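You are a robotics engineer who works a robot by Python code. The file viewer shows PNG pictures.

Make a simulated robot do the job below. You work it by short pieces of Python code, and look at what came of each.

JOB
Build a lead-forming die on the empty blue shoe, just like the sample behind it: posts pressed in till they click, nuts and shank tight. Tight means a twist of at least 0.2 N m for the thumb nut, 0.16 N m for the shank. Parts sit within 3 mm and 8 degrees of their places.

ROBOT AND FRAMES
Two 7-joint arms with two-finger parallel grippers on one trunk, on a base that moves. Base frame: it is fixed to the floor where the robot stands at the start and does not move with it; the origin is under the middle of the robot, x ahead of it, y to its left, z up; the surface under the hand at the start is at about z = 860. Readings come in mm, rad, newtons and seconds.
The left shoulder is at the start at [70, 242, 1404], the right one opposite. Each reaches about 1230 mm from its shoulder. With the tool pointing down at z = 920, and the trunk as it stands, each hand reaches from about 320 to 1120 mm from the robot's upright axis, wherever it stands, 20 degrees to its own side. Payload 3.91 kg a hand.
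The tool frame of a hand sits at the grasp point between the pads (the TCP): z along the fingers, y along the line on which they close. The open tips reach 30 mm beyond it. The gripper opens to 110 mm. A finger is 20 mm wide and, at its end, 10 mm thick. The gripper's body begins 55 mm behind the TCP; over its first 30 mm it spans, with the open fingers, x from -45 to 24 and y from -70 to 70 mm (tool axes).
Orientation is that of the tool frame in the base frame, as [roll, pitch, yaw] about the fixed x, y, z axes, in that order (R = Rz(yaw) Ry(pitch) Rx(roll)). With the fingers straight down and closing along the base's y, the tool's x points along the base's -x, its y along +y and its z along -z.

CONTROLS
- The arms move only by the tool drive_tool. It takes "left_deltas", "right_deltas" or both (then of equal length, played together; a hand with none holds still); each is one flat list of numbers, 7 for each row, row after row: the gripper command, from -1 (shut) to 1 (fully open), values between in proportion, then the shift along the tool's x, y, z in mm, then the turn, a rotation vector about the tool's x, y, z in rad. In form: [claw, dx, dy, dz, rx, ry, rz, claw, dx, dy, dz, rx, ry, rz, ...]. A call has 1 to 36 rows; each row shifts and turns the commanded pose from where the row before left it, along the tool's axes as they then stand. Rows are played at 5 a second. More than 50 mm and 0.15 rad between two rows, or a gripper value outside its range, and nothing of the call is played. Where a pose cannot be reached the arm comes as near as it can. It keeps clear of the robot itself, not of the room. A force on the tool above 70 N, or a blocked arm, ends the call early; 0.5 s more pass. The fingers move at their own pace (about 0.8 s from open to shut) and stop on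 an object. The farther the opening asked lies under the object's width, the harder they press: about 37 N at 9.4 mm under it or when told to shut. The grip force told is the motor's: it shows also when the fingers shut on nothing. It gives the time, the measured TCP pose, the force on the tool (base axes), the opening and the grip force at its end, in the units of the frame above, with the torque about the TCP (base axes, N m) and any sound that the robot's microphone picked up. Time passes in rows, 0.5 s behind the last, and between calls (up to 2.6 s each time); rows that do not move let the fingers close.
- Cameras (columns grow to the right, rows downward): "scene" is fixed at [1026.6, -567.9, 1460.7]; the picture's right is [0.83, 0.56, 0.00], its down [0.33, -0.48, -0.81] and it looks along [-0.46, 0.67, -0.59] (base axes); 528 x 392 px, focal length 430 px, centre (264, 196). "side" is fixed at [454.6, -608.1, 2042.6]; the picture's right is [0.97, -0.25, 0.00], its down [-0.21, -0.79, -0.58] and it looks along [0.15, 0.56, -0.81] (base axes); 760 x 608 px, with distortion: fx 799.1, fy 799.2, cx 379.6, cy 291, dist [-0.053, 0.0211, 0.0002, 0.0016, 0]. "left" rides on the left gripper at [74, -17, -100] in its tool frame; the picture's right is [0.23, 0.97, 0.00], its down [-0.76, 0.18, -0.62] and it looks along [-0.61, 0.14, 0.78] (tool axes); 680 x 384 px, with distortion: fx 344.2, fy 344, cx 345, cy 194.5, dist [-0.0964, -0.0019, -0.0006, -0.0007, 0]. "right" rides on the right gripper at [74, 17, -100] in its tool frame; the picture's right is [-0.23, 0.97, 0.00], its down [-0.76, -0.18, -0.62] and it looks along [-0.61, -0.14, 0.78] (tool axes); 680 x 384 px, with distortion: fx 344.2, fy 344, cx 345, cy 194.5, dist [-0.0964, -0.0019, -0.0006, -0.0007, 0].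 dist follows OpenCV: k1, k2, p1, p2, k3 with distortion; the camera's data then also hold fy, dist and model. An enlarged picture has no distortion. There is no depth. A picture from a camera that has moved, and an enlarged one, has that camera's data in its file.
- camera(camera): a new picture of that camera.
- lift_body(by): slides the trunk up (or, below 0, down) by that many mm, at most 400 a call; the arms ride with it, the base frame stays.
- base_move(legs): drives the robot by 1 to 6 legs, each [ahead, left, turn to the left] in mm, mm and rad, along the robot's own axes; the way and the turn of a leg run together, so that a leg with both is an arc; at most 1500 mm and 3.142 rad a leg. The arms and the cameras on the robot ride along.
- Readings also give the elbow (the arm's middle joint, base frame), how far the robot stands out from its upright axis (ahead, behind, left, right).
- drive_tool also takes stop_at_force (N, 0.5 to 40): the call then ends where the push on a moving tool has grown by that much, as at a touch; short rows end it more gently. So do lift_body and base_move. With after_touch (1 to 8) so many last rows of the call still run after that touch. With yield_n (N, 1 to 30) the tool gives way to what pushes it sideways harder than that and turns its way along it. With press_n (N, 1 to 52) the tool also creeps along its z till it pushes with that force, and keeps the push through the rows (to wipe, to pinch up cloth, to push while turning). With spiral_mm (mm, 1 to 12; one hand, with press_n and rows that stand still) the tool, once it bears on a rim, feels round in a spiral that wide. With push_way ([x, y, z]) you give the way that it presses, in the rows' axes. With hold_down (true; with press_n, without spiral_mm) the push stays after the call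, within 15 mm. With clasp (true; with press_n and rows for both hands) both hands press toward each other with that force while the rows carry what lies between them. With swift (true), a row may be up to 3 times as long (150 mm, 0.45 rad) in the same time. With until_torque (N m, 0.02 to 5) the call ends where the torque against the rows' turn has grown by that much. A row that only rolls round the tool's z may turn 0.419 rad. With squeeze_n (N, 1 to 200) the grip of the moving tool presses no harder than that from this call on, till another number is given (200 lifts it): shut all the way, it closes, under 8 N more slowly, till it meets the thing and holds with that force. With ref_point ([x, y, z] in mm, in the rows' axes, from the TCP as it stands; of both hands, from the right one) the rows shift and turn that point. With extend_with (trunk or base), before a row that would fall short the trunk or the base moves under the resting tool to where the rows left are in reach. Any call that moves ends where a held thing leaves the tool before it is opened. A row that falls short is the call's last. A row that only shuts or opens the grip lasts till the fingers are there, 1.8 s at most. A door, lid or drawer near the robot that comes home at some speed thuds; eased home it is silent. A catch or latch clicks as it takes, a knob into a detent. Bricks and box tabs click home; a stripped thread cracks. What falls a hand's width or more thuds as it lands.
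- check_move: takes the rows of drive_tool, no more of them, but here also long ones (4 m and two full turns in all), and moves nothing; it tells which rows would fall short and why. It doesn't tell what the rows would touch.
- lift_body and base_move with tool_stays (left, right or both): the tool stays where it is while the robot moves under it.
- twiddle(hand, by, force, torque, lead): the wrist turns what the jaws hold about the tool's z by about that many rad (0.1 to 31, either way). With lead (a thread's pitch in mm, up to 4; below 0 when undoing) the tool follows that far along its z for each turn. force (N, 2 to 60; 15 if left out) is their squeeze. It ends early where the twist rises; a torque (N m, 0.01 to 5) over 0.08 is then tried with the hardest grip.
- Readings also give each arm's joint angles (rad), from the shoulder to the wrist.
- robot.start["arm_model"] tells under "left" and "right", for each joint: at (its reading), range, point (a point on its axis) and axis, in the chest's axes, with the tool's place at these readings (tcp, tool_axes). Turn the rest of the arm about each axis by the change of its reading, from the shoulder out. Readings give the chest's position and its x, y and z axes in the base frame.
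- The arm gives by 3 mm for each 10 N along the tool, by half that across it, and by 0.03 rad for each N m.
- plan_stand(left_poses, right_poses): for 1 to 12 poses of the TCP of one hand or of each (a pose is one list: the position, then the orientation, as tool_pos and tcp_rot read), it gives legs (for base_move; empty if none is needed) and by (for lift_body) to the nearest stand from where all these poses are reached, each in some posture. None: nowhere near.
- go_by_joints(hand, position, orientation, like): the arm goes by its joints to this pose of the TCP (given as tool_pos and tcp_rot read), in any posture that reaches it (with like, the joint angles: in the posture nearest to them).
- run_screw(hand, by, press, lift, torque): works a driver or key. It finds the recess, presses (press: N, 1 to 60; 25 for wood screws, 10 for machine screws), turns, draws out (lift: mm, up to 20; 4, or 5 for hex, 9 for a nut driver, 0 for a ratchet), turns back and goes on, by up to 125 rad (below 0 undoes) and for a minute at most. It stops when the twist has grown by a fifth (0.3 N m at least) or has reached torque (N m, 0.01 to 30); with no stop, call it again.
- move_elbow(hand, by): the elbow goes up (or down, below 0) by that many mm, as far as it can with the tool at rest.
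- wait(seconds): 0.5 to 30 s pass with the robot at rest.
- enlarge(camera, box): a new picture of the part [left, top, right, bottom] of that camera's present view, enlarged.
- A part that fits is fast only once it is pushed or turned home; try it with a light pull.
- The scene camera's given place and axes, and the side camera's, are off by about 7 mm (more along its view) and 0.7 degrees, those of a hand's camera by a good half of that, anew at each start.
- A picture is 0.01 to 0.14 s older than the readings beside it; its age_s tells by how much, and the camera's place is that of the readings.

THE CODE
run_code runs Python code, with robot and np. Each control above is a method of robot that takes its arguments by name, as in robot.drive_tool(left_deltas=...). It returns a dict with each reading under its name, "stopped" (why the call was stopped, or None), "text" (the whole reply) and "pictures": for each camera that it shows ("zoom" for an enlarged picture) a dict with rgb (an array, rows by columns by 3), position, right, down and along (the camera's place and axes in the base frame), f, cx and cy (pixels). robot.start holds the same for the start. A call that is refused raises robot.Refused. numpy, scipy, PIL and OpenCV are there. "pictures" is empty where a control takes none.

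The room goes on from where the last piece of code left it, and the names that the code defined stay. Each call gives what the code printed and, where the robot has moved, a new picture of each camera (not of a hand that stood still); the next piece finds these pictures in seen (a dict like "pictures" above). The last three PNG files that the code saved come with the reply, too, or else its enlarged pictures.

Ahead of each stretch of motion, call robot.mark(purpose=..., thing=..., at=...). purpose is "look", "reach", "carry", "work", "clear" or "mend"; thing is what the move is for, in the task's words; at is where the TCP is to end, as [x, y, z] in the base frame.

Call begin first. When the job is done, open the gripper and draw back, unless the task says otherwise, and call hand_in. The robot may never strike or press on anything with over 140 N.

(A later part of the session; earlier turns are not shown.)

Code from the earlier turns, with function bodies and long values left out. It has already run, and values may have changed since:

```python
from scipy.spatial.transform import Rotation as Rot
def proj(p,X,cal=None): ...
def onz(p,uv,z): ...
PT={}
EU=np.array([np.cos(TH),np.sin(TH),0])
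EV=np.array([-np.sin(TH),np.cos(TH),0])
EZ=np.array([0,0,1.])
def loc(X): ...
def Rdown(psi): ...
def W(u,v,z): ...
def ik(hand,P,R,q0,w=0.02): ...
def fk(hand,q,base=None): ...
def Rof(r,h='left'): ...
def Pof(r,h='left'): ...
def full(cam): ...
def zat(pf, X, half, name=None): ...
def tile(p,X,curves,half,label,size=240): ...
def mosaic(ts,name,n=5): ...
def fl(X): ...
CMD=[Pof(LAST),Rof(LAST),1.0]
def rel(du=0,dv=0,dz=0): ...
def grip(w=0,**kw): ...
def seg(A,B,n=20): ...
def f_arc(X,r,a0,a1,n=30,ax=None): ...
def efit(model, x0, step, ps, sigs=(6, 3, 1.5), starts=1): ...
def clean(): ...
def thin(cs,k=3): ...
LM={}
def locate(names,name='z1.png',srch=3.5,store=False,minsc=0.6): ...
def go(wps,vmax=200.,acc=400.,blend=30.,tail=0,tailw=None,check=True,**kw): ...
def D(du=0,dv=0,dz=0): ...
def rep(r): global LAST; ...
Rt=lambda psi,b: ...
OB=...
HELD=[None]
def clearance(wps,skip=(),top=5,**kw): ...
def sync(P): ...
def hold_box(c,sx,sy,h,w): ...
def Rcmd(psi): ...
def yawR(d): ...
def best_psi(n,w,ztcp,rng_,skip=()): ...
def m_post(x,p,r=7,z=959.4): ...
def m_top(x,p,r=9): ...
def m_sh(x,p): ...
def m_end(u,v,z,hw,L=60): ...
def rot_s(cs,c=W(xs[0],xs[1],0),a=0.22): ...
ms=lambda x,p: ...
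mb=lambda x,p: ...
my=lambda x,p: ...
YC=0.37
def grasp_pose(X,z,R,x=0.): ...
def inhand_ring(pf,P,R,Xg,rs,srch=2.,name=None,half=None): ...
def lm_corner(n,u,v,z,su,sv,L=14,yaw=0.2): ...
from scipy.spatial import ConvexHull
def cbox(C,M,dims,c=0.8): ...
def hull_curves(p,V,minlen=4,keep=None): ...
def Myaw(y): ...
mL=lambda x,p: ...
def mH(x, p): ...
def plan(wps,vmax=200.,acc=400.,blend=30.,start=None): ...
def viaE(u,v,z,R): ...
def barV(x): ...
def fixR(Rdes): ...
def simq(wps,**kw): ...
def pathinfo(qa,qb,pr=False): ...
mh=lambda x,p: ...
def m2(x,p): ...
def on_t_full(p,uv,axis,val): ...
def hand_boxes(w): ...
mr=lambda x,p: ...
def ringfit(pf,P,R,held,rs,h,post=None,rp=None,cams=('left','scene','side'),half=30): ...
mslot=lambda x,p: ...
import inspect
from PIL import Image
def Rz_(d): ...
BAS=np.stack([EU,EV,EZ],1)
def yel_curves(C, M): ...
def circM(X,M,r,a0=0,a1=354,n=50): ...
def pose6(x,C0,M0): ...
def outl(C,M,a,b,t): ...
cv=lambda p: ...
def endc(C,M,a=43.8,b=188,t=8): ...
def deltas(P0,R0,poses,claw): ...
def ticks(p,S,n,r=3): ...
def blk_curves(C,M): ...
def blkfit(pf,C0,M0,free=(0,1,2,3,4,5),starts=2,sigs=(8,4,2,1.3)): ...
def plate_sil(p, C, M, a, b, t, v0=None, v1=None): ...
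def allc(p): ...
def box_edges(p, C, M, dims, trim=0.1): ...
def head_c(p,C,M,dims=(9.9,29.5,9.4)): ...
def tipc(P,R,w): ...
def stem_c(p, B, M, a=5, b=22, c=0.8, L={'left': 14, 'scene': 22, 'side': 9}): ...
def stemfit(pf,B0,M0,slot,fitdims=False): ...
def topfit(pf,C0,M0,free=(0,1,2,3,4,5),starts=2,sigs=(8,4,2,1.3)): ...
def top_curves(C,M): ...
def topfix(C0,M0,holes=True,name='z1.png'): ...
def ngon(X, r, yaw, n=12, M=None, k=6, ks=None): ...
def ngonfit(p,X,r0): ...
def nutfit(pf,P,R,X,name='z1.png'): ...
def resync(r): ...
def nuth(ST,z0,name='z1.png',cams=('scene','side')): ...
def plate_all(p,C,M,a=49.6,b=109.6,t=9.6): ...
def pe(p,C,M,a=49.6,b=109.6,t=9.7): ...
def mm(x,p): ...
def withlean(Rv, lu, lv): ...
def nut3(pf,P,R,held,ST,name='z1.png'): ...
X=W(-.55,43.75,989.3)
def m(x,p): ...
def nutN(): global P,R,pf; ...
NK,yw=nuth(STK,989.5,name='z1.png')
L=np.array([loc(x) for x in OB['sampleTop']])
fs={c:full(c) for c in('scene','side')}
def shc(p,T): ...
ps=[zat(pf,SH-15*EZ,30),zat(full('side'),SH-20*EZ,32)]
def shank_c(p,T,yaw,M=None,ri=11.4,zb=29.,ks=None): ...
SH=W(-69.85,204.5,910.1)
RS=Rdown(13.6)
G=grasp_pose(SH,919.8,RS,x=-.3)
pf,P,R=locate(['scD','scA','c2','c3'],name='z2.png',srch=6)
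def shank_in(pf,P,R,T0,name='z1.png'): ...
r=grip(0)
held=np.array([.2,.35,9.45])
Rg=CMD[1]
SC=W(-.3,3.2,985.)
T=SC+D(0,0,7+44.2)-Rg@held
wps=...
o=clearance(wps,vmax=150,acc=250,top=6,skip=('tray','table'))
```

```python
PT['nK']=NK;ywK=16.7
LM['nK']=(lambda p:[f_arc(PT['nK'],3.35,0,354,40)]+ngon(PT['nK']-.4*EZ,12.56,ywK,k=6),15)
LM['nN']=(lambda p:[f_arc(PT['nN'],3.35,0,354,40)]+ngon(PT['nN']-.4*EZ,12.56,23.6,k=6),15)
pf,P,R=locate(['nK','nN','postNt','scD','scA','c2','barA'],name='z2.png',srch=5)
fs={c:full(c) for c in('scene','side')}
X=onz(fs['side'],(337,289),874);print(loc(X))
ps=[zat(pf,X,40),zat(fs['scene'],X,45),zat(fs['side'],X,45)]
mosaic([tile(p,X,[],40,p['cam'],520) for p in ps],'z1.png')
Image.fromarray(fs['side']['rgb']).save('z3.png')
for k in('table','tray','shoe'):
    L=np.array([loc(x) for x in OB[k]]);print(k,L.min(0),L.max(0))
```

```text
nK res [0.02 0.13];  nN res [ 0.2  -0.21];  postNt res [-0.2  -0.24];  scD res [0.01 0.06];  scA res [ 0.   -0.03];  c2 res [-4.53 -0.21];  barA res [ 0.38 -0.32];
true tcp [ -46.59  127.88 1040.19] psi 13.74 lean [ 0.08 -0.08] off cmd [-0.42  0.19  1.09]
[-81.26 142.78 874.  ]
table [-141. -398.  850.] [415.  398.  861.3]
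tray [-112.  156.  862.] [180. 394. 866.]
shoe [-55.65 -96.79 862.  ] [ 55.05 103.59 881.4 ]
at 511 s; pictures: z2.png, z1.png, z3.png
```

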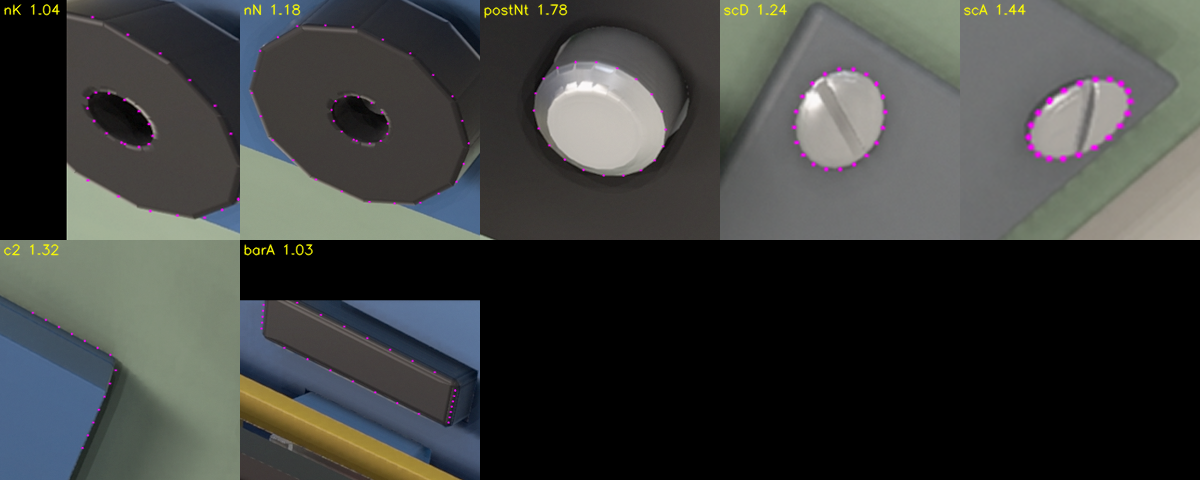

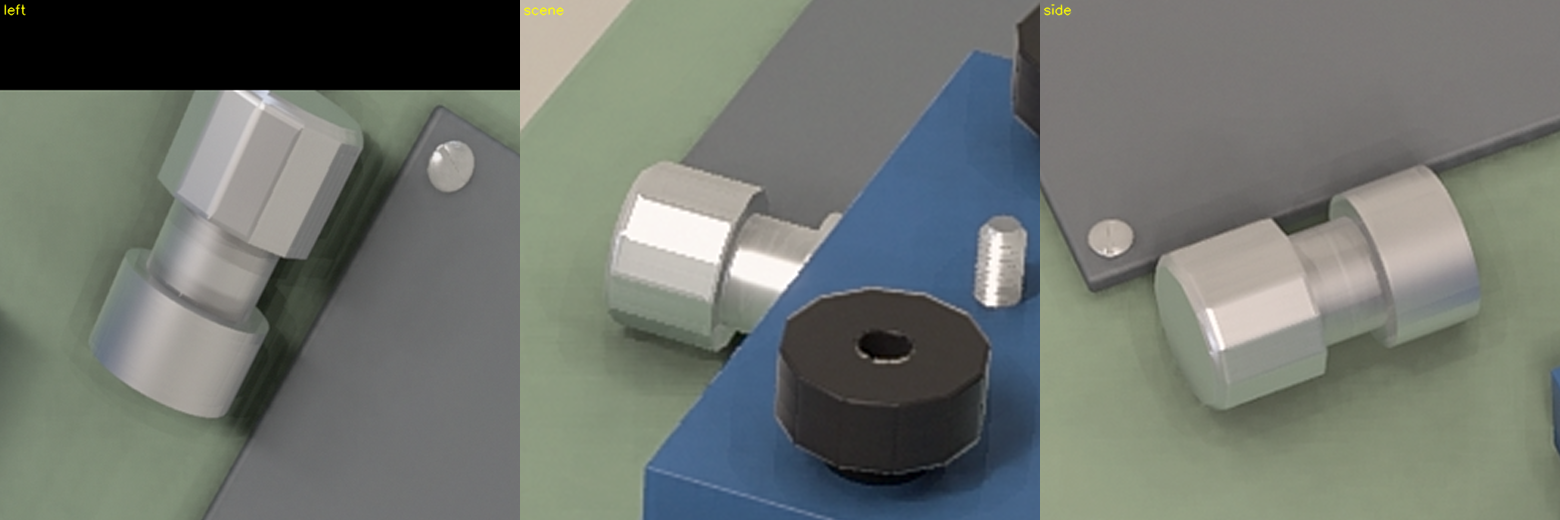

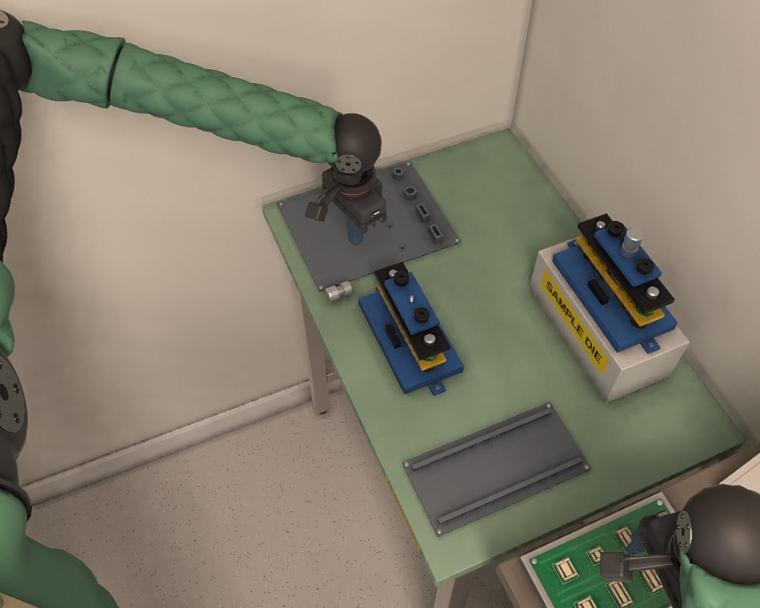

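```python
pf,P,R=locate(['nK','nN','postNt','scD','scA','barA'],name=None,srch=4)
fs={c:full(c) for c in('scene','side')}
X=W(-80,136,874)
ps=[zat(pf,X,40),zat(fs['scene'],X,45),zat(fs['side'],X,45)]
def lyingM(yaw,roll):
    d=np.cos(np.radians(yaw))*EU+np.sin(np.radians(yaw))*EV   # from head to base
    s=np.cross(EZ,d);M=np.stack([s,np.cross(-d,s),-d],1)       # columns: side, other, "up" (base to head)
    return Rot.from_rotvec(np.radians(roll)*d).as_matrix()@M
def prism(T,M,z0,z1,r,n,ph=.5):
    a=2*np.pi*(np.arange(n)+ph)/n;ring=r*(np.outer(np.cos(a),M[:,0])+np.outer(np.sin(a),M[:,1]))
    return np.vstack([T-z0*M[:,2]+ring,T-z1*M[:,2]+ring])
def lying_c(p,T,M,hh=17.5):
    head=prism(T,M,1.4,hh,13,12);base=prism(T,M,29.7,44.2,12.5,48)
    o=hull_curves(p,head,minlen=10)
    if p['cam']!='scene':
        o+=hull_curves(p,base,minlen=10)
        H=ConvexHull(proj(p,base)).vertices;e=base[H[H>=48]]
        if len(e)>5:
            a=np.arctan2((e-T)@M[:,1],(e-T)@M[:,0]);a0=np.angle(np.exp(1j*a).mean());o.append(circM(T-44.2*M[:,2],M,12.5,np.degrees(a0)-65,np.degrees(a0)+65,30))
    if p['cam']=='side': o+=ngon(T,11.,0,M=M,k=6)
    return o
def ml(x,p): return lying_c(p,W(x[0],x[1],x[2]),lyingM(x[3],x[4]))
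best=None
for v0 in(132,136,140):
    x,sc=efit(lambda x,p:ml([x[0],x[1],874,x[2],0],p),[-101,v0,5],[2,2,3],ps,sigs=(14,7,3.5))
    if best is None or sc>best[1]: best=(x,sc)
x=best[0];x,sc=efit(ml,[x[0],x[1],874,x[2],0],[1,1,1,1,3],ps,sigs=(5,3,1.5));print(x,sc);LY=x.copy()
mosaic([tile(p,X,thin(ml(x,p),2),36,p['cam'],520) for p in ps],'z1.png')
E=W(-141,140,861.4);p=zat(fs['side'],E,70)
mosaic([tile(p,E,[seg(W(-141,60,861.4),W(-141,220,861.4),30)],65,'',600)],'z2.png');clean()
print(robot.start['arm_model']['left'])
```

```text
nK res [-0.05  0.17];  nN res [ 0.13 -0.17];  postNt res [-0.26 -0.21];  scD res [-0.04  0.09];  scA res [ 0.   -0.03];  barA res [ 0.31 -0.29];
true tcp [ -46.61  127.92 1040.17] psi 13.73 lean [ 0.07 -0.09] off cmd [-0.45  0.24  1.07]
[-103.02  133.89  875.12   11.54   -6.74] 0.8661252529915165
{'at': [2.52863, -0.22864, 2.5494, 2.41449, 1.10008, 0.56566, 1.70955], 'range': [[-1.15192, 2.96706], [-0.40143, 2.56563], [-2.56563, 2.56563], [0.03491, 2.51327], [-2.86234, 2.86234], [-2.00713, 2.00713], [-3.00197, 3.00197]], 'point': [[56.9, 156.7, 1.2], [56.9, 243.4, 1.1], [146.6, 206.7, 131.3], [383.9, 141.3, 421.3], [432.6, 235.4, 296.2], [462.8, 415.4, 9.9], [463.7, 415.4, -45.1]], 'axis': [[0.0, -1.0, 0.0006], [-0.8233, 0.0004, 0.5676], [-0.5528, 0.2261, -0.8021], [-0.3529, 0.8084, 0.4711], [-0.0888, -0.5302, 0.8432], [-0.9902, 0.1387, -0.0171], [-0.0171, 0.0008, 0.9999]], 'slides': [False, False, False, False, False, False, False], 'tcp': [466.0, 415.3, -180.0], 'tool_axes': [[-0.9999, 0.0004, -0.0171], [0.0004, 1.0, -0.0008], [0.0171, -0.0008, -0.9999]]}
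at 511 s; pictures: z1.png, z2.png
```

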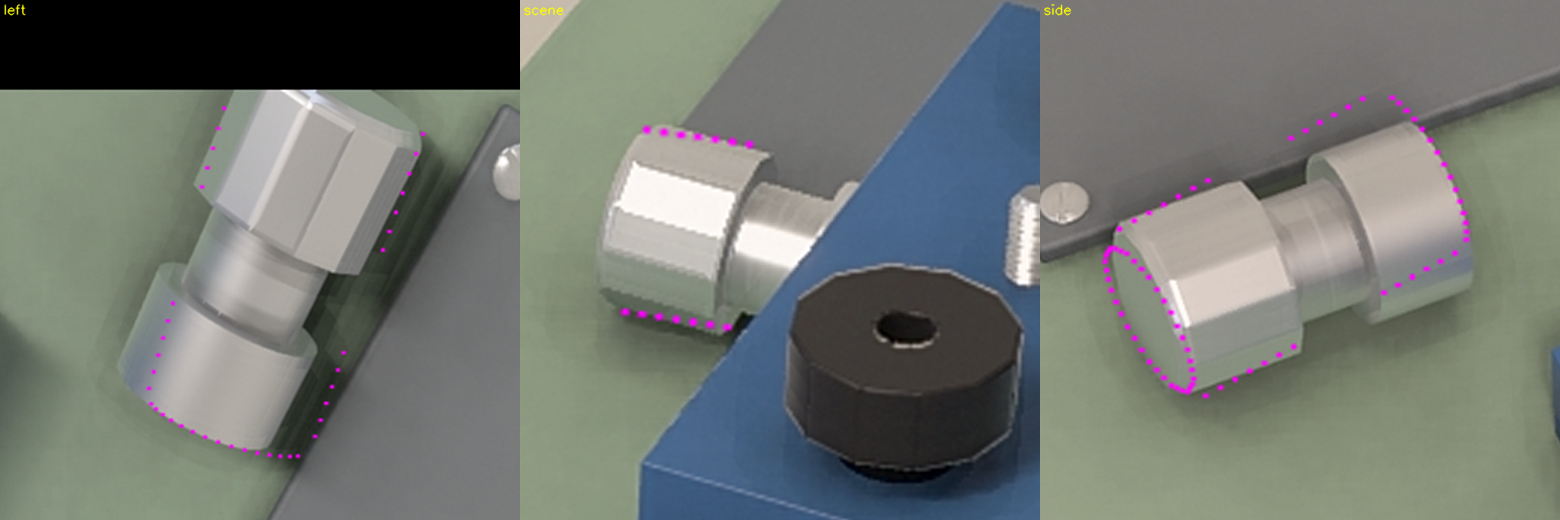

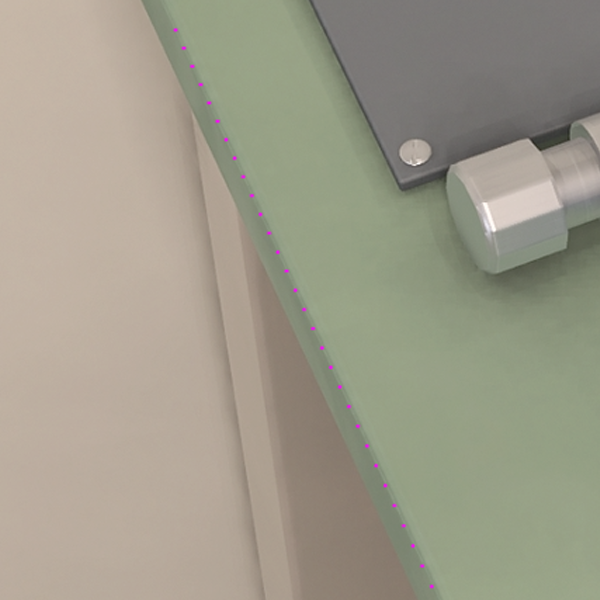

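```python
best=None
for v0 in(133,135):
  for y0 in(0,2.5,5):
    x,sc=efit(lambda x,p:ml([x[0],x[1],874,x[2],0],p),[-103.3,v0,y0],[1,1,1.5],ps,sigs=(6,3))
    if best is None or sc>best[1]: best=(x,sc)
x=best[0];x,sc=efit(ml,[x[0],x[1],874,x[2],0],[.7,.7,.7,.7,2],ps,sigs=(3,1.5));print(x,sc);LY=x.copy()
mosaic([tile(p,X,thin(ml(x,p),2),36,p['cam'],520) for p in ps],'z1.png');clean()
```

```text
[-103.21  135.15  875.29    2.26    6.35] 1.109906070605568
at 511 s; pictures: z1.png
```

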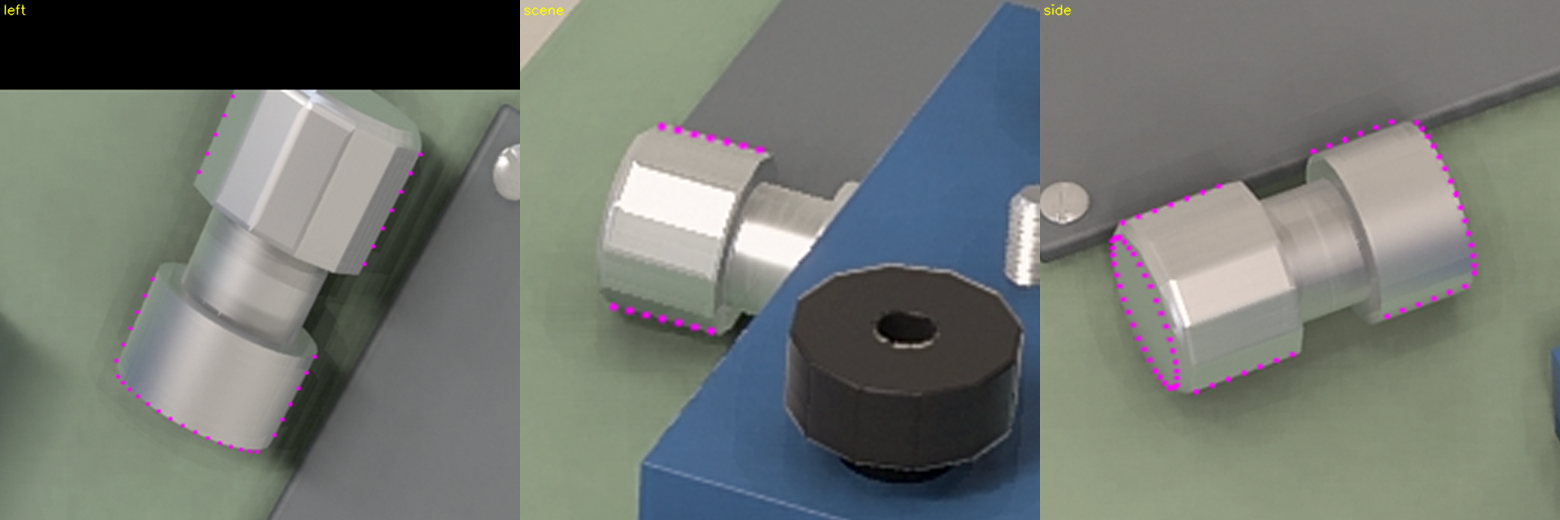

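```python
def simall(wps,every=2,q0=None,**kw):
    poses,cl=plan(wps,**kw);q=np.array(LAST['left_joint angles']) if q0 is None else q0;mx=0
    for i,(Pp,Rr) in enumerate(poses):
        q2,e=ik('left',Pp,Rr,q);mx=max(mx,np.abs(q2-q).max());q=q2
        if i%every==every-1 or i==len(poses)-1:
            pts=fk('left',q)[2];print(i,q,round(e,2),'elb',loc(pts[3]).round(),'wr',loc(pts[5]).round())
    print('max step',round(mx,2),'rows',len(poses));return q
print('shoulder',loc(fk('left',LAST['left_joint angles'])[2][1]))
HT=W(-103,135,874.3)
for name,psi,b in(('cam below',2,-90),('cam above',-178,90)):
    RH=Rt(psi,b);print(name,BAS.T@RH)
    Gh=HT-9.5*RH[:,2]+4.5*EZ
    if psi==2: wps=[dict(P=Gh+D(-25,0,70),R=Rt(5,-60),w=36,b=40),dict(P=Gh+D(0,0,12),R=RH)]
    else: wps=[dict(P=Gh+D(0,0,120),R=Rt(2,-40)@Rot.from_rotvec([0,0,1.5]).as_matrix(),w=36,b=40),dict(P=Gh+D(0,0,12),R=RH)]
    simall(wps,vmax=225,acc=400)
    poses,cl=plan(wps,225,400);print(robot.check_move(left_deltas=deltas(CMD[0],CMD[1],poses,cl))['text'])
```

```text
shoulder [-596.83 -209.65 1403.7 ]
cam below [[-0.   -0.03  1.  ]
 [-0.    1.    0.03]
 [-1.    0.   -0.  ]]
1 [ 0.14  1.61 -0.53  1.94  1.4  -1.12  0.77] 0.0 elb [-492.  322. 1409.] wr [ -72.  126. 1220.]
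3 [ 0.12  1.73 -0.69  2.04  1.13 -0.77  0.98] 0.0 elb [-502.  320. 1467.] wr [-135.  122. 1191.]
5 [ 0.2   1.76 -0.92  2.12  0.56 -0.58  1.42] 0.0 elb [-516.  321. 1479.] wr [-198.  119. 1149.]
7 [ 0.33  1.74 -1.19  2.14 -0.14 -0.6   1.96] 0.0 elb [-529.  325. 1463.] wr [-255.  119. 1098.]
9 [ 0.34  1.69 -1.33  2.12 -0.69 -0.79  2.34] 0.0 elb [-525.  327. 1435.] wr [-300.  120. 1038.]
11 [ 0.31  1.59 -1.38  2.01 -1.   -1.    2.53] 0.0 elb [-508.  325. 1380.] wr [-308.  124.  967.]
13 [ 0.29  1.5  -1.39  1.91 -1.18 -1.16  2.61] 0.0 elb [-496.  318. 1333.] wr [-305.  127.  911.]
15 [ 0.28  1.46 -1.39  1.86 -1.23 -1.22  2.64] 0.0 elb [-492.  315. 1315.] wr [-302.  128.  891.]
max step 0.36 rows 16
every row is in reach
cam above [[ 0.    0.03  1.  ]
 [ 0.   -1.    0.03]
 [ 1.    0.   -0.  ]]
1 [ 0.16  1.56 -0.5   1.92  1.4  -1.25  0.67] 0.0 elb [-487.  321. 1384.] wr [ -55.  123. 1227.]
3 [ 0.13  1.61 -0.53  1.98  1.29 -1.15  0.54] 0.0 elb [-492.  322. 1409.] wr [ -80.  111. 1219.]
5 [ 0.1   1.67 -0.58  2.03  1.15 -1.03  0.42] 0.0 elb [-496.  322. 1438.] wr [-109.  102. 1209.]
7 [ 0.08  1.72 -0.63  2.08  0.99 -0.89  0.33] 0.0 elb [-499.  320. 1466.] wr [-139.   99. 1197.]
9 [ 0.06  1.77 -0.7   2.12  0.8  -0.76  0.27] 0.0 elb [-501.  317. 1489.] wr [-168.  101. 1183.]
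11 [ 0.06  1.8  -0.78  2.15  0.57 -0.64  0.24] 0.0 elb [-504.  315. 1505.] wr [-196.  109. 1168.]
13 [ 0.09  1.82 -0.88  2.15  0.3  -0.53  0.23] 0.0 elb [-511.  314. 1513.] wr [-222.  121. 1153.]
15 [ 0.13  1.81 -0.96  2.16  0.03 -0.55  0.21] 0.0 elb [-515.  317. 1502.] wr [-240.  122. 1132.]
17 [ 0.11  1.75 -0.99  2.16 -0.18 -0.71  0.13] 0.0 elb [-511.  321. 1472.] wr [-254.  107. 1100.]
19 [ 0.09  1.69 -1.01  2.15 -0.37 -0.85  0.02] 0.0 elb [-507.  324. 1441.] wr [-267.   96. 1064.]
21 [ 0.06  1.64 -1.03  2.11 -0.57 -0.97 -0.09] 0.0 elb [-504.  325. 1408.] wr [-279.   92. 1026.]
23 [ 0.04  1.58 -1.05  2.06 -0.76 -1.06 -0.22] 0.0 elb [-504.  324. 1376.] wr [-290.   95.  986.]
25 [ 0.02  1.52 -1.07  1.99 -0.96 -1.13 -0.34] 0.0 elb [-505.  322. 1347.] wr [-297.  104.  947.]
27 [ 0.01  1.48 -1.09  1.91 -1.14 -1.17 -0.45] 0.0 elb [-506.  318. 1322.] wr [-301.  117.  912.]
29 [ 0.01  1.46 -1.1   1.87 -1.24 -1.19 -0.51] 0.0 elb [-506.  316. 1309.] wr [-302.  126.  893.]
30 [ 0.01  1.45 -1.1   1.86 -1.25 -1.19 -0.51] 0.0 elb [-506.  316. 1307.] wr [-302.  128.  891.]
max step 0.14 rows 31
every row is in reach
at 511 s; pictures: scene, side
```

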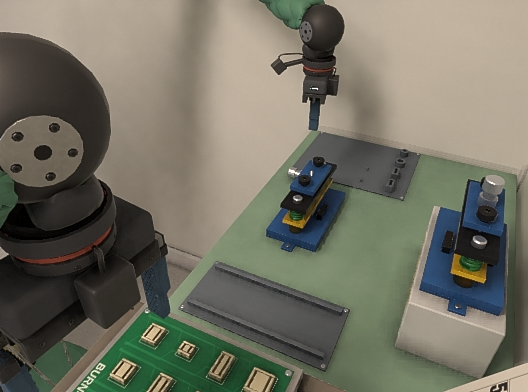

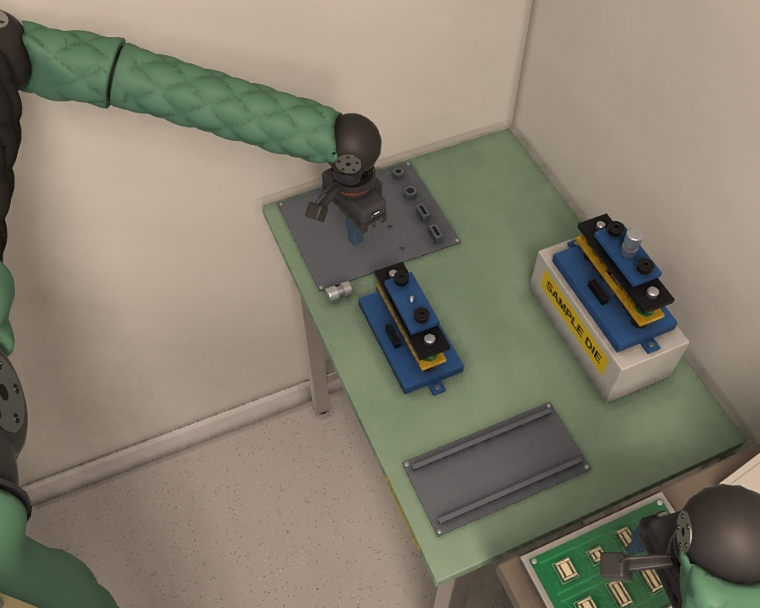

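```python
ML=lyingM(2.2,0)
OB['shankL']=np.vstack([prism(HT,ML,z,z+2,13,24) for z in np.arange(0,43,4)])
RH=Rt(-177.8,90)
Gh=HT-9.5*RH[:,2]+4.6*EZ;Hv=Gh-36*RH[:,2]+16*EZ;print(loc(Gh),loc(Hv))
Rmid=Rot.from_rotvec(.5*Rot.from_matrix(RH@CMD[1].T).as_rotvec()).as_matrix()@CMD[1]
print(np.degrees(Rot.from_matrix(RH@CMD[1].T).magnitude()),BAS.T@Rmid)
wps=[dict(P=W(-118,135,990),R=Rmid,w=30,b=120),dict(P=Hv,R=RH,w=39)]
o=clearance(wps,vmax=225,acc=400,top=8);q=simall(wps,every=3,vmax=225,acc=400)
poses,cl=plan(wps,225,400);print(robot.check_move(left_deltas=deltas(CMD[0],CMD[1],poses,cl))['text'])
```

```text
[-112.49  134.64  878.9 ] [-148.47  133.25  894.9 ]
171.72544915602546 [[-0.36 -0.75  0.56]
 [-0.76 -0.11 -0.64]
 [ 0.53 -0.66 -0.53]]
clear: [(('shankL', 'tip'), (17.3, [-147.0, 133.0, 900.0])), (('tray', 'tip'), (20.3, [-148.0, 133.0, 895.0])), (('table', 'tip'), (23.6, [-148.0, 133.0, 895.0])), (('table', 'finger'), (24.0, [-148.0, 133.0, 895.0])), (('tray', 'finger'), (40.1, [-148.0, 133.0, 895.0])), (('shankL', 'finger'), (41.7, [-144.0, 134.0, 909.0])), (('blkP', 'tip'), (52.9, [-76.0, 131.0, 1019.0])), (('table', 'base'), (54.0, [-148.0, 133.0, 895.0]))]
2 [ 0.14  1.62 -0.55  1.88  1.63 -1.08  0.78] 0.0 elb [-493.  322. 1416.] wr [ -63.  158. 1219.]
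5 [ 0.17  1.72 -0.73  1.87  2.04 -0.75  0.73] 0.0 elb [-506.  321. 1466.] wr [-104.  206. 1191.]
8 [ 0.31  1.76 -1.    1.87  2.58 -0.54  0.48] 0.0 elb [-526.  323. 1476.] wr [-155.  240. 1151.]
11 [ 1.34  1.77 -2.    1.87  2.84 -0.49  0.4 ] 0.0 elb [-599.  332. 1406.] wr [-210.  255. 1101.]
14 [ 1.99  1.98 -2.55  1.89  2.84 -0.44  0.54] 0.8 elb [-692.  313. 1296.] wr [-260.  249. 1051.]
17 [ 2.08  2.18 -2.55  1.96  2.84 -0.34  0.74] 5.46 elb [-773.  274. 1235.] wr [-314.  238. 1040.]
20 [ 2.4   2.55 -2.55  1.93  2.24 -0.41  1.4 ] 6.29 elb [-824.  145. 1062.] wr [-335.  224.  989.]
23 [ 2.33  2.55 -2.55  1.97  2.32 -0.2   1.57] 10.29 elb [-845.  148. 1080.] wr [-356.  212.  992.]
25 [ 2.32  2.55 -2.55  1.99  2.3  -0.15  1.65] 11.14 elb [-848.  149. 1084.] wr [-359.  208.  994.]
max step 0.74 rows 26
left hand would fall short: row 16, 17, 18, 19, 20, 21, 22, 23, 24, 25 (row 16: joint 3, 5 at its end (1 is at the shoulder); short by 10.0 mm and 0.14 rad; another posture of the arm reaches the last pose; with extend_with the robot looks for a place from which the rows are in reach)
at 511 s; pictures: scene, side
```

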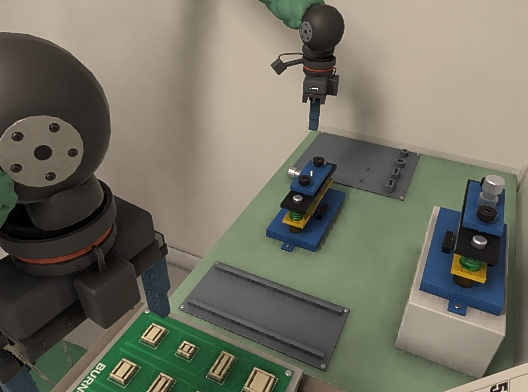

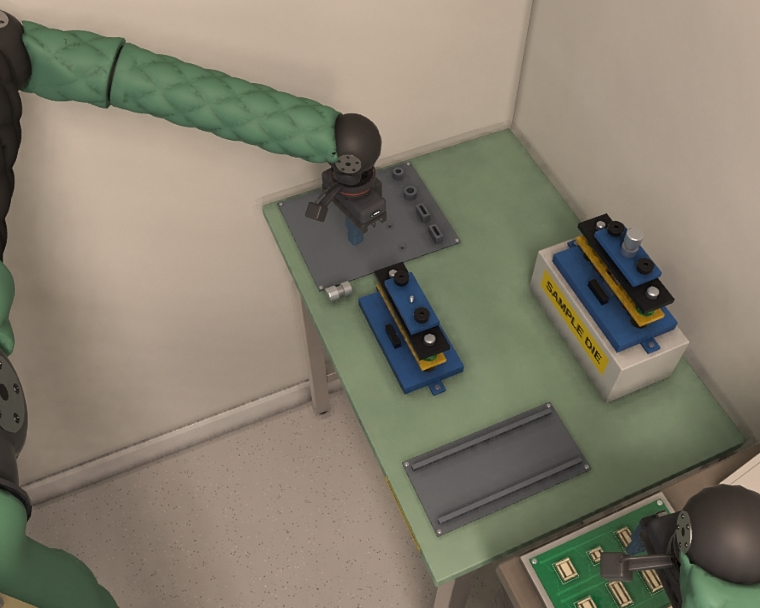

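```python
Rz3=lambda a:Rot.from_rotvec([0,0,a]).as_matrix()
def Rway(t,roll0=-np.radians(11.5),roll1=np.pi,psi=2.2): return Rt(psi,-90*t)@Rz3(roll0+(roll1-roll0)*t)
print(np.degrees(Rot.from_matrix(Rway(0)@CMD[1].T).magnitude()),np.degrees(Rot.from_matrix(Rway(1)@RH.T).magnitude()))
P0=CMD[0]
def Pway(t): 
    a=loc(P0);b=loc(Hv);return W(a[0]+(b[0]-a[0])*np.sin(t*np.pi/2)**1.,a[1]+(b[1]-a[1])*t,a[2]+(b[2]-a[2])*(t*.6+.4*t*t))
wps=[dict(P=Pway(t),R=Rway(t),w=39*min(1,t*1.5),b=150) for t in(.25,.5,.75)]+[dict(P=Hv,R=RH,w=39)]
o=clearance(wps,vmax=232,acc=450,top=8);q=simall(wps,every=3,vmax=232,acc=450)
poses,cl=plan(wps,232,450);d=np.array(deltas(CMD[0],CMD[1],poses,cl)).reshape(-1,7);print(np.linalg.norm(d[:,4:],axis=1).max())
print(robot.check_move(left_deltas=deltas(CMD[0],CMD[1],poses,cl))['text'])
```

```text
0.20594189417715317 7.191842680451631e-15
clear: [(('shankL', 'tip'), (18.1, [-148.0, 133.0, 895.0])), (('tray', 'tip'), (20.3, [-148.0, 133.0, 895.0])), (('table', 'tip'), (23.6, [-148.0, 133.0, 895.0])), (('table', 'finger'), (24.0, [-148.0, 133.0, 895.0])), (('tray', 'finger'), (40.1, [-148.0, 133.0, 895.0])), (('shankL', 'finger'), (44.5, [-148.0, 133.0, 895.0])), (('blkP', 'tip'), (53.2, [-70.0, 129.0, 1024.0])), (('table', 'base'), (54.0, [-148.0, 133.0, 895.0]))]
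2 [ 0.14  1.61 -0.53  1.95  1.37 -1.12  0.59] 0.0 elb [-492.  322. 1412.] wr [ -75.  122. 1221.]
5 [ 0.1   1.72 -0.64  2.04  1.2  -0.83  0.39] 0.0 elb [-500.  320. 1467.] wr [-125.  119. 1204.]
8 [ 0.09  1.79 -0.75  2.1   0.87 -0.63  0.32] 0.0 elb [-505.  317. 1496.] wr [-172.  118. 1179.]
11 [ 0.14  1.79 -0.91  2.14  0.38 -0.55  0.37] 0.0 elb [-514.  318. 1497.] wr [-216.  118. 1148.]
14 [ 0.19  1.77 -1.05  2.16 -0.13 -0.59  0.41] 0.0 elb [-520.  321. 1483.] wr [-254.  118. 1111.]
17 [ 0.17  1.74 -1.13  2.15 -0.53 -0.72  0.35] 0.0 elb [-518.  324. 1461.] wr [-286.  117. 1069.]
20 [ 0.13  1.68 -1.17  2.11 -0.8  -0.89  0.16] 0.0 elb [-512.  325. 1429.] wr [-311.  117. 1021.]
23 [ 0.1   1.6  -1.2   2.05 -1.   -1.06 -0.11] 0.0 elb [-508.  325. 1388.] wr [-327.  117.  970.]
26 [ 0.08  1.52 -1.22  1.96 -1.17 -1.21 -0.39] 0.0 elb [-506.  321. 1343.] wr [-336.  121.  917.]
29 [ 0.07  1.49 -1.23  1.91 -1.26 -1.27 -0.51] 0.0 elb [-506.  319. 1325.] wr [-338.  126.  895.]
max step 0.18 rows 30
0.13507563265935768
every row is in reach
at 511 s; pictures: scene, side
```

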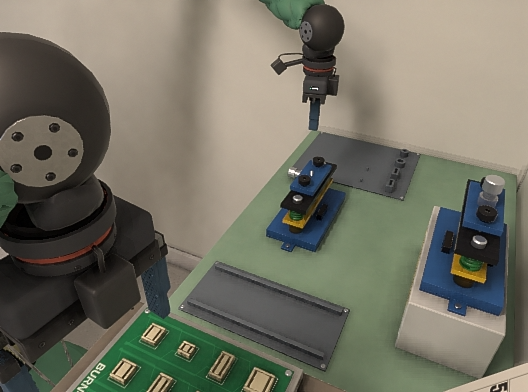

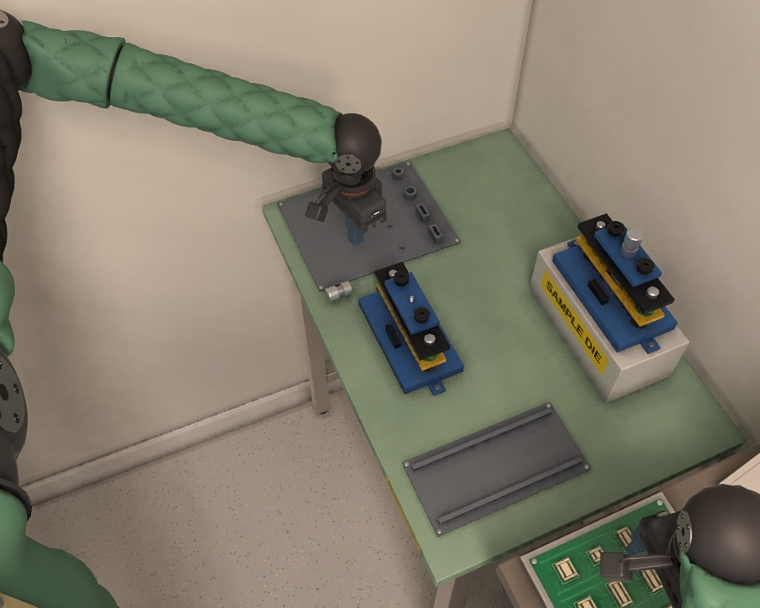

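```python
robot.mark(purpose='mend',thing='shank',at=fl(Gh))
r=go(wps,vmax=232,acc=450,tail=1);assert not r['stopped']
Rm=Rof(r);print(BAS.T@Rm,np.degrees(Rot.from_matrix(RH.T@Rm).as_rotvec()))
pf=full('left');print(pf['rgb'].shape)
```

```text
t 517.2 | tcp [-150.34  134.53  896.8 ] psi 7.63 | F [ 0.71  0.   -0.3 ] M [0.01, -0.05, -0.02] w 38.5 g 0.0
   q [0.063, 1.503, -1.236, 1.92, -1.265, -1.286, -0.499] elbow [-508.  318. 1335.]
   rows 31 miss [-1.88  1.28  1.9 ]
[[-0.    0.04  1.  ]
 [-0.   -1.    0.04]
 [ 1.   -0.    0.  ]] [-0.01  0.22  0.02]
(384, 680, 3)
at 517 s; pictures: scene, left, side
```

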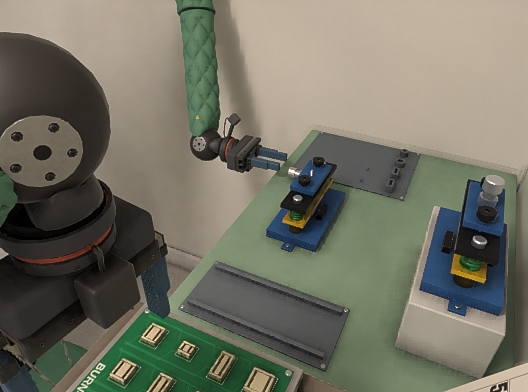

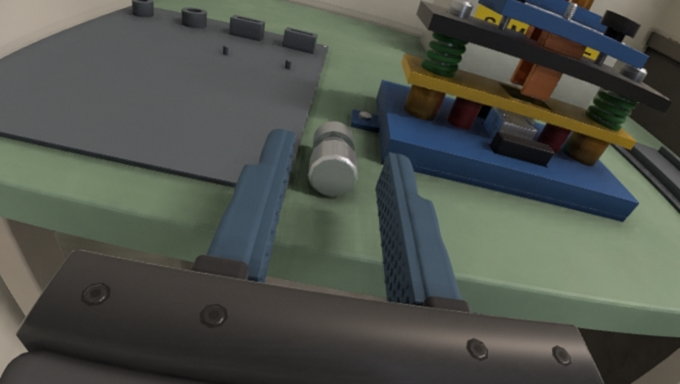

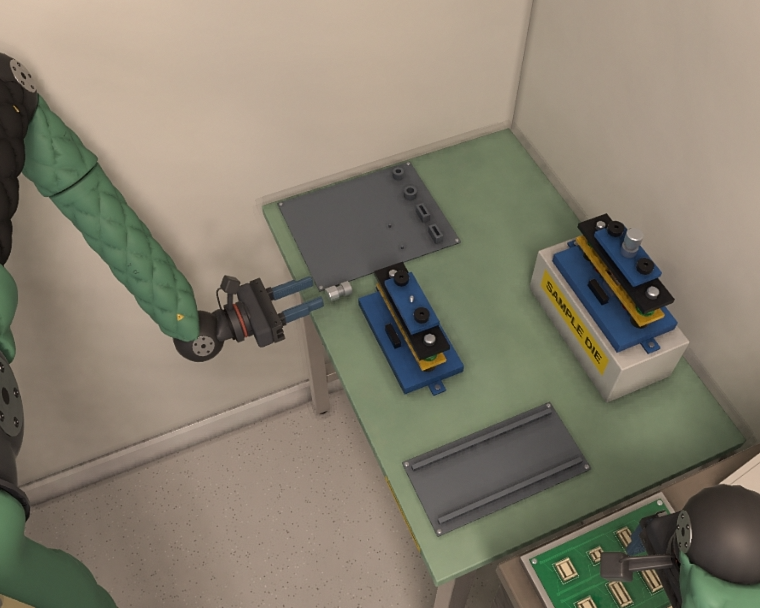

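```python
pf,P,R=locate(['c1','c2','barA','scC','holderK','holderN'],name='z2.png',srch=8)
print('turn off RH (tool axes, deg)',np.degrees(Rot.from_matrix(RH.T@R).as_rotvec()))
X=W(-85,135.5,874)
ps=[zat(pf,X,34),zat(full('scene'),X,45),zat(full('side'),X,45)]
def lying_c2(p,T,M):
    o=lying_c(p,T,M)
    if p['cam']=='left': o+=ngon(T,11.,0,M=M,k=6)
    return o
def ml2(x,p): return lying_c2(p,W(x[0],x[1],x[2]),lyingM(x[3],x[4]))
best=None
for u0 in(-103,-102,-101):
  for r0 in(-5,0,5):
    x,sc=efit(ml2,[u0,135,874.2,2.2,r0],[.7,.7,.7,.7,2],ps,sigs=(4,2))
    if best is None or sc>best[1]: best=(x,sc)
x,sc=efit(ml2,best[0],[.7,.7,.7,.7,2],ps,sigs=(2,1.3));print(x,sc);LY=x.copy()
mosaic([tile(p,X,thin(ml2(x,p),2),32,p['cam'],520) for p in ps],'z1.png');clean()
print('head top in tool',R.T@(W(*x[:3])-P))
```

```text
holderN out;   c1 res [-0.75  0.62];  c2 res [-0.17 -0.09];  barA res [ 1.83 -1.  ];  scC res [-0.08  0.09];  holderK res [ 0.48 -0.29];
true tcp [-148.94  136.    896.47] psi 12.01 lean [57.25  2.16] off cmd [-0.48  2.75  1.57]
turn off RH (tool axes, deg) [-0.04  0.42  0.07]
[-103.08  135.62  875.1     1.26   -8.88] 0.914474215610212
head top in tool [-21.7    2.14  45.66]
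at 517 s; pictures: z2.png, z1.png
```

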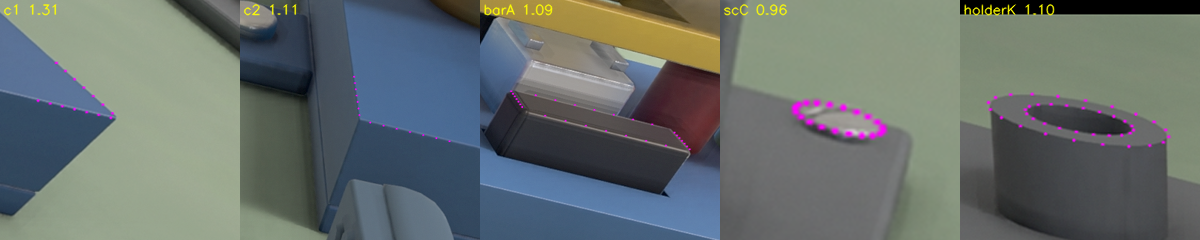

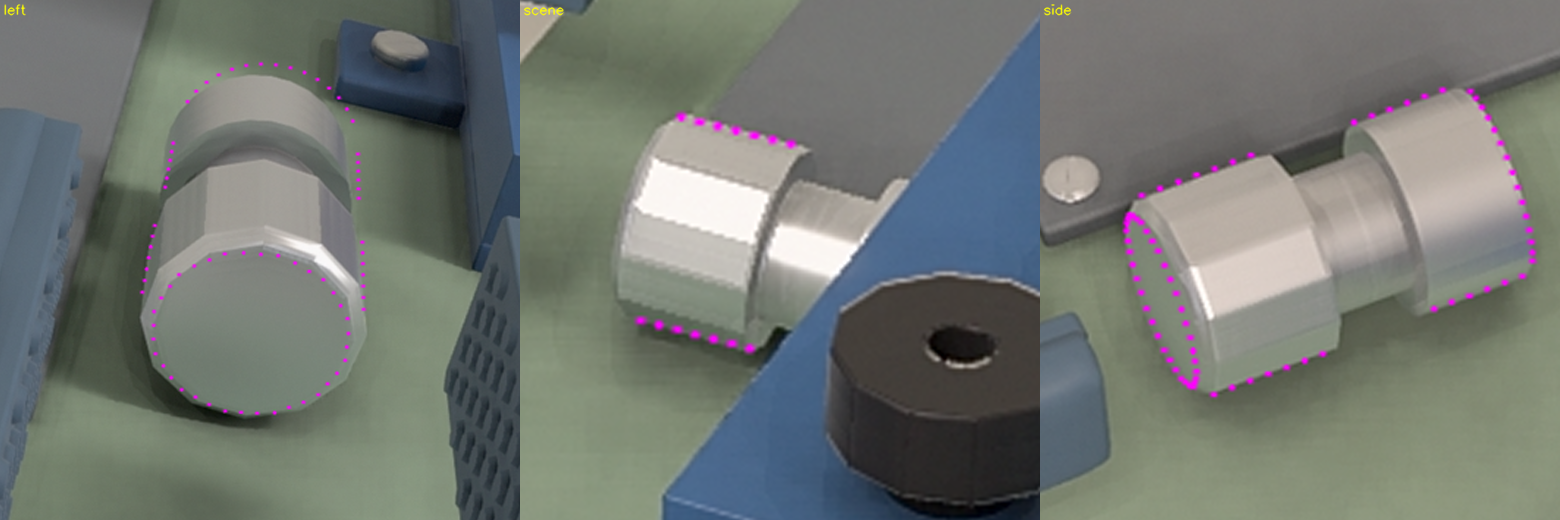

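```python
def lyM(yaw,roll,pitch):
    M=lyingM(yaw,roll);s=np.cross(EZ,-M[:,2]);return Rot.from_rotvec(np.radians(pitch)*s).as_matrix()@M   # pitch>0: base lower
def sh_c(p,T,M,rb=12.,Lb=44.2,ri=11.,ch=1.5,base=True,top=True):
    head=prism(T,M,ch,17.5,13,12);bs=prism(T,M,29.7,Lb,rb,48)
    o=hull_curves(p,head,minlen=10)
    if base:
        o+=hull_curves(p,bs,minlen=10)
        H=ConvexHull(proj(p,bs)).vertices;e=bs[H[H>=48]]
        a=np.arctan2((e-T)@M[:,1],(e-T)@M[:,0]);a0=np.degrees(np.angle(np.exp(1j*a).mean()))
        o+=[circM(T-Lb*M[:,2],M,rb,a0-65,a0+65,30),circM(T-29.7*M[:,2],M,rb,a0-60,a0+60,30)]
    if top: o+=ngon(T,ri,0,M=M,k=6)
    return o
def ml3(x,p): return sh_c(p,W(*x[:3]),lyM(*x[3:6]),x[6],x[7],base=p['cam']!='scene',top=p['cam']=='left')
best=None
for u0 in(-103,-102):
  for r0 in(-5,0,5):
    x,sc=efit(ml3,[u0,135.5,874.6,2,r0,1.2,12,44.2],[.7,.7,.7,.7,2,.7,.3,.5],ps,sigs=(4,2))
    if best is None or sc>best[1]: best=(x,sc)
x,sc=efit(ml3,best[0],[.7,.7,.7,.7,2,.7,.3,.5],ps,sigs=(2,1.3));print(x,sc);LY=x.copy()
mosaic([tile(p,X,thin(ml3(x,p),2),32,p['cam'],520) for p in ps],'z1.png');clean()
print('head top in tool',R.T@(W(*x[:3])-P),'axis in tool (deg)',np.degrees(R.T@-lyM(*x[3:6])[:,2])[:2])
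```

```text
[-102.81  135.32  875.56    2.97    7.78    3.03   12.35   43.89] 1.106451422526271
head top in tool [-21.25   2.44  45.92] axis in tool (deg) [-3.45 -0.81]
at 517 s; pictures: z1.png
```

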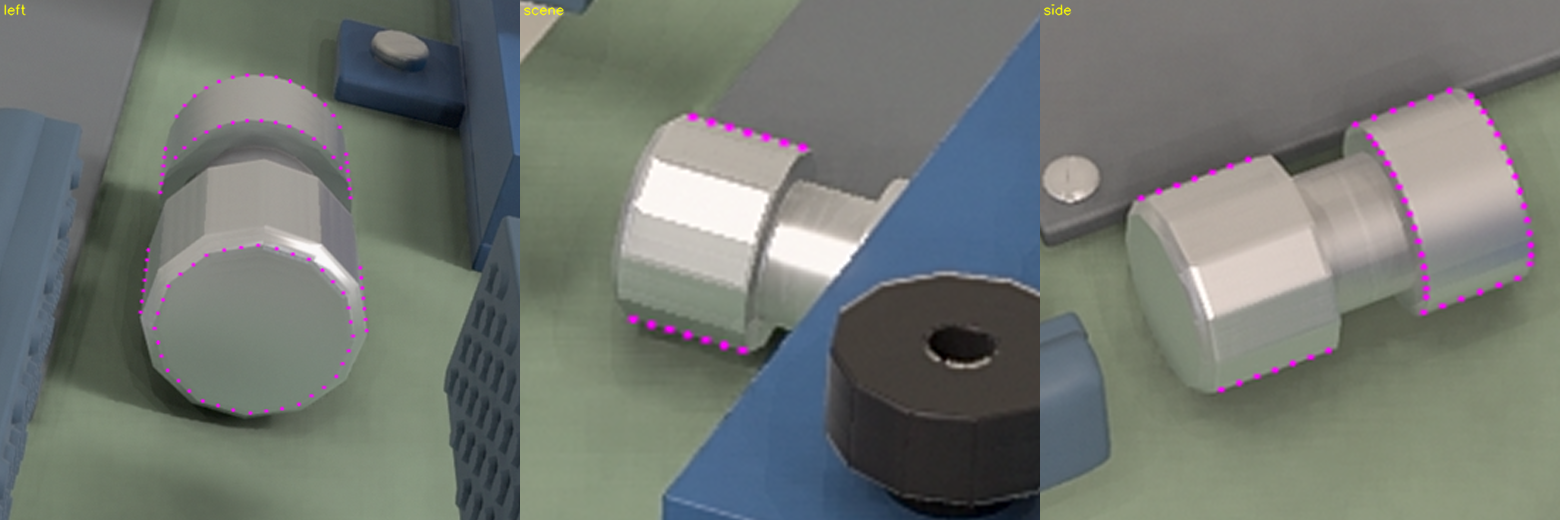

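```python
HT=W(*LY[:3])
dR=Rot.from_rotvec(np.radians([.7,-3.0,0])).as_matrix()
Rtrue=R@dR;Rg=CMD[1]@dR
Gh=HT-Rtrue@np.array([-4.5,YC,9.5]);print(loc(Gh))
sync(P)
wps=[dict(P=Gh-14*Rtrue[:,2]+4*EZ,R=Rg,b=10),dict(P=Gh)]
OB['shankL']=np.vstack([prism(HT,lyM(*LY[3:6]),z,z+2,13,24) for z in np.arange(0,43,4)])
o=clearance(wps,vmax=25,top=5)
r=go(wps,vmax=25,stop_at_force=3,tail=1);print(r['stopped'])
pf,P,R=locate(['c1','c2','scC'],name='z2.png',srch=8)
ps=[zat(pf,X,34),zat(full('scene'),X,45),zat(full('side'),X,45)]
mosaic([tile(p,X-10*EU,thin(ml3(LY,p),2),36,p['cam'],520) for p in ps],'z1.png');clean()
print('head top in tool',R.T@(HT-P),'axis in tool (deg)',np.degrees(R.T@-lyM(*LY[3:6])[:,2])[:2])
```

```text
[-112.1   135.22  880.48]
clear: [(('tray', 'tip'), (3.1, [-112.0, 135.0, 880.0])), (('tray', 'finger'), (4.4, [-112.0, 135.0, 880.0])), (('shankL', 'tip'), (5.7, [-132.0, 135.0, 888.0])), (('table', 'tip'), (7.7, [-112.0, 135.0, 880.0])), (('table', 'finger'), (9.1, [-112.0, 135.0, 880.0]))]
t 519.6 | tcp [-110.84  133.86  879.3 ] psi 179.35 | F [ 0.01  0.1  -0.7 ] M [0.0, -0.01, 0.02] w 38.5 g 0.0
   q [0.099, 1.463, -1.201, 1.874, -1.208, -1.182, -0.532] elbow [-503.  314. 1313.]
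   rows 11 miss [ 1.26 -1.36 -1.18]
None
c1 out; scC weak;   c2 res [-0.08  0.01];
true tcp [-109.95  134.52  879.7 ] psi 177.38 lean [57.15  3.11] off cmd [ 2.16 -0.7  -0.79]
head top in tool [-3.81 -0.4   7.35] axis in tool (deg) [-0.43  0.15]
at 520 s; pictures: scene, left, side, z2.png, z1.png
```

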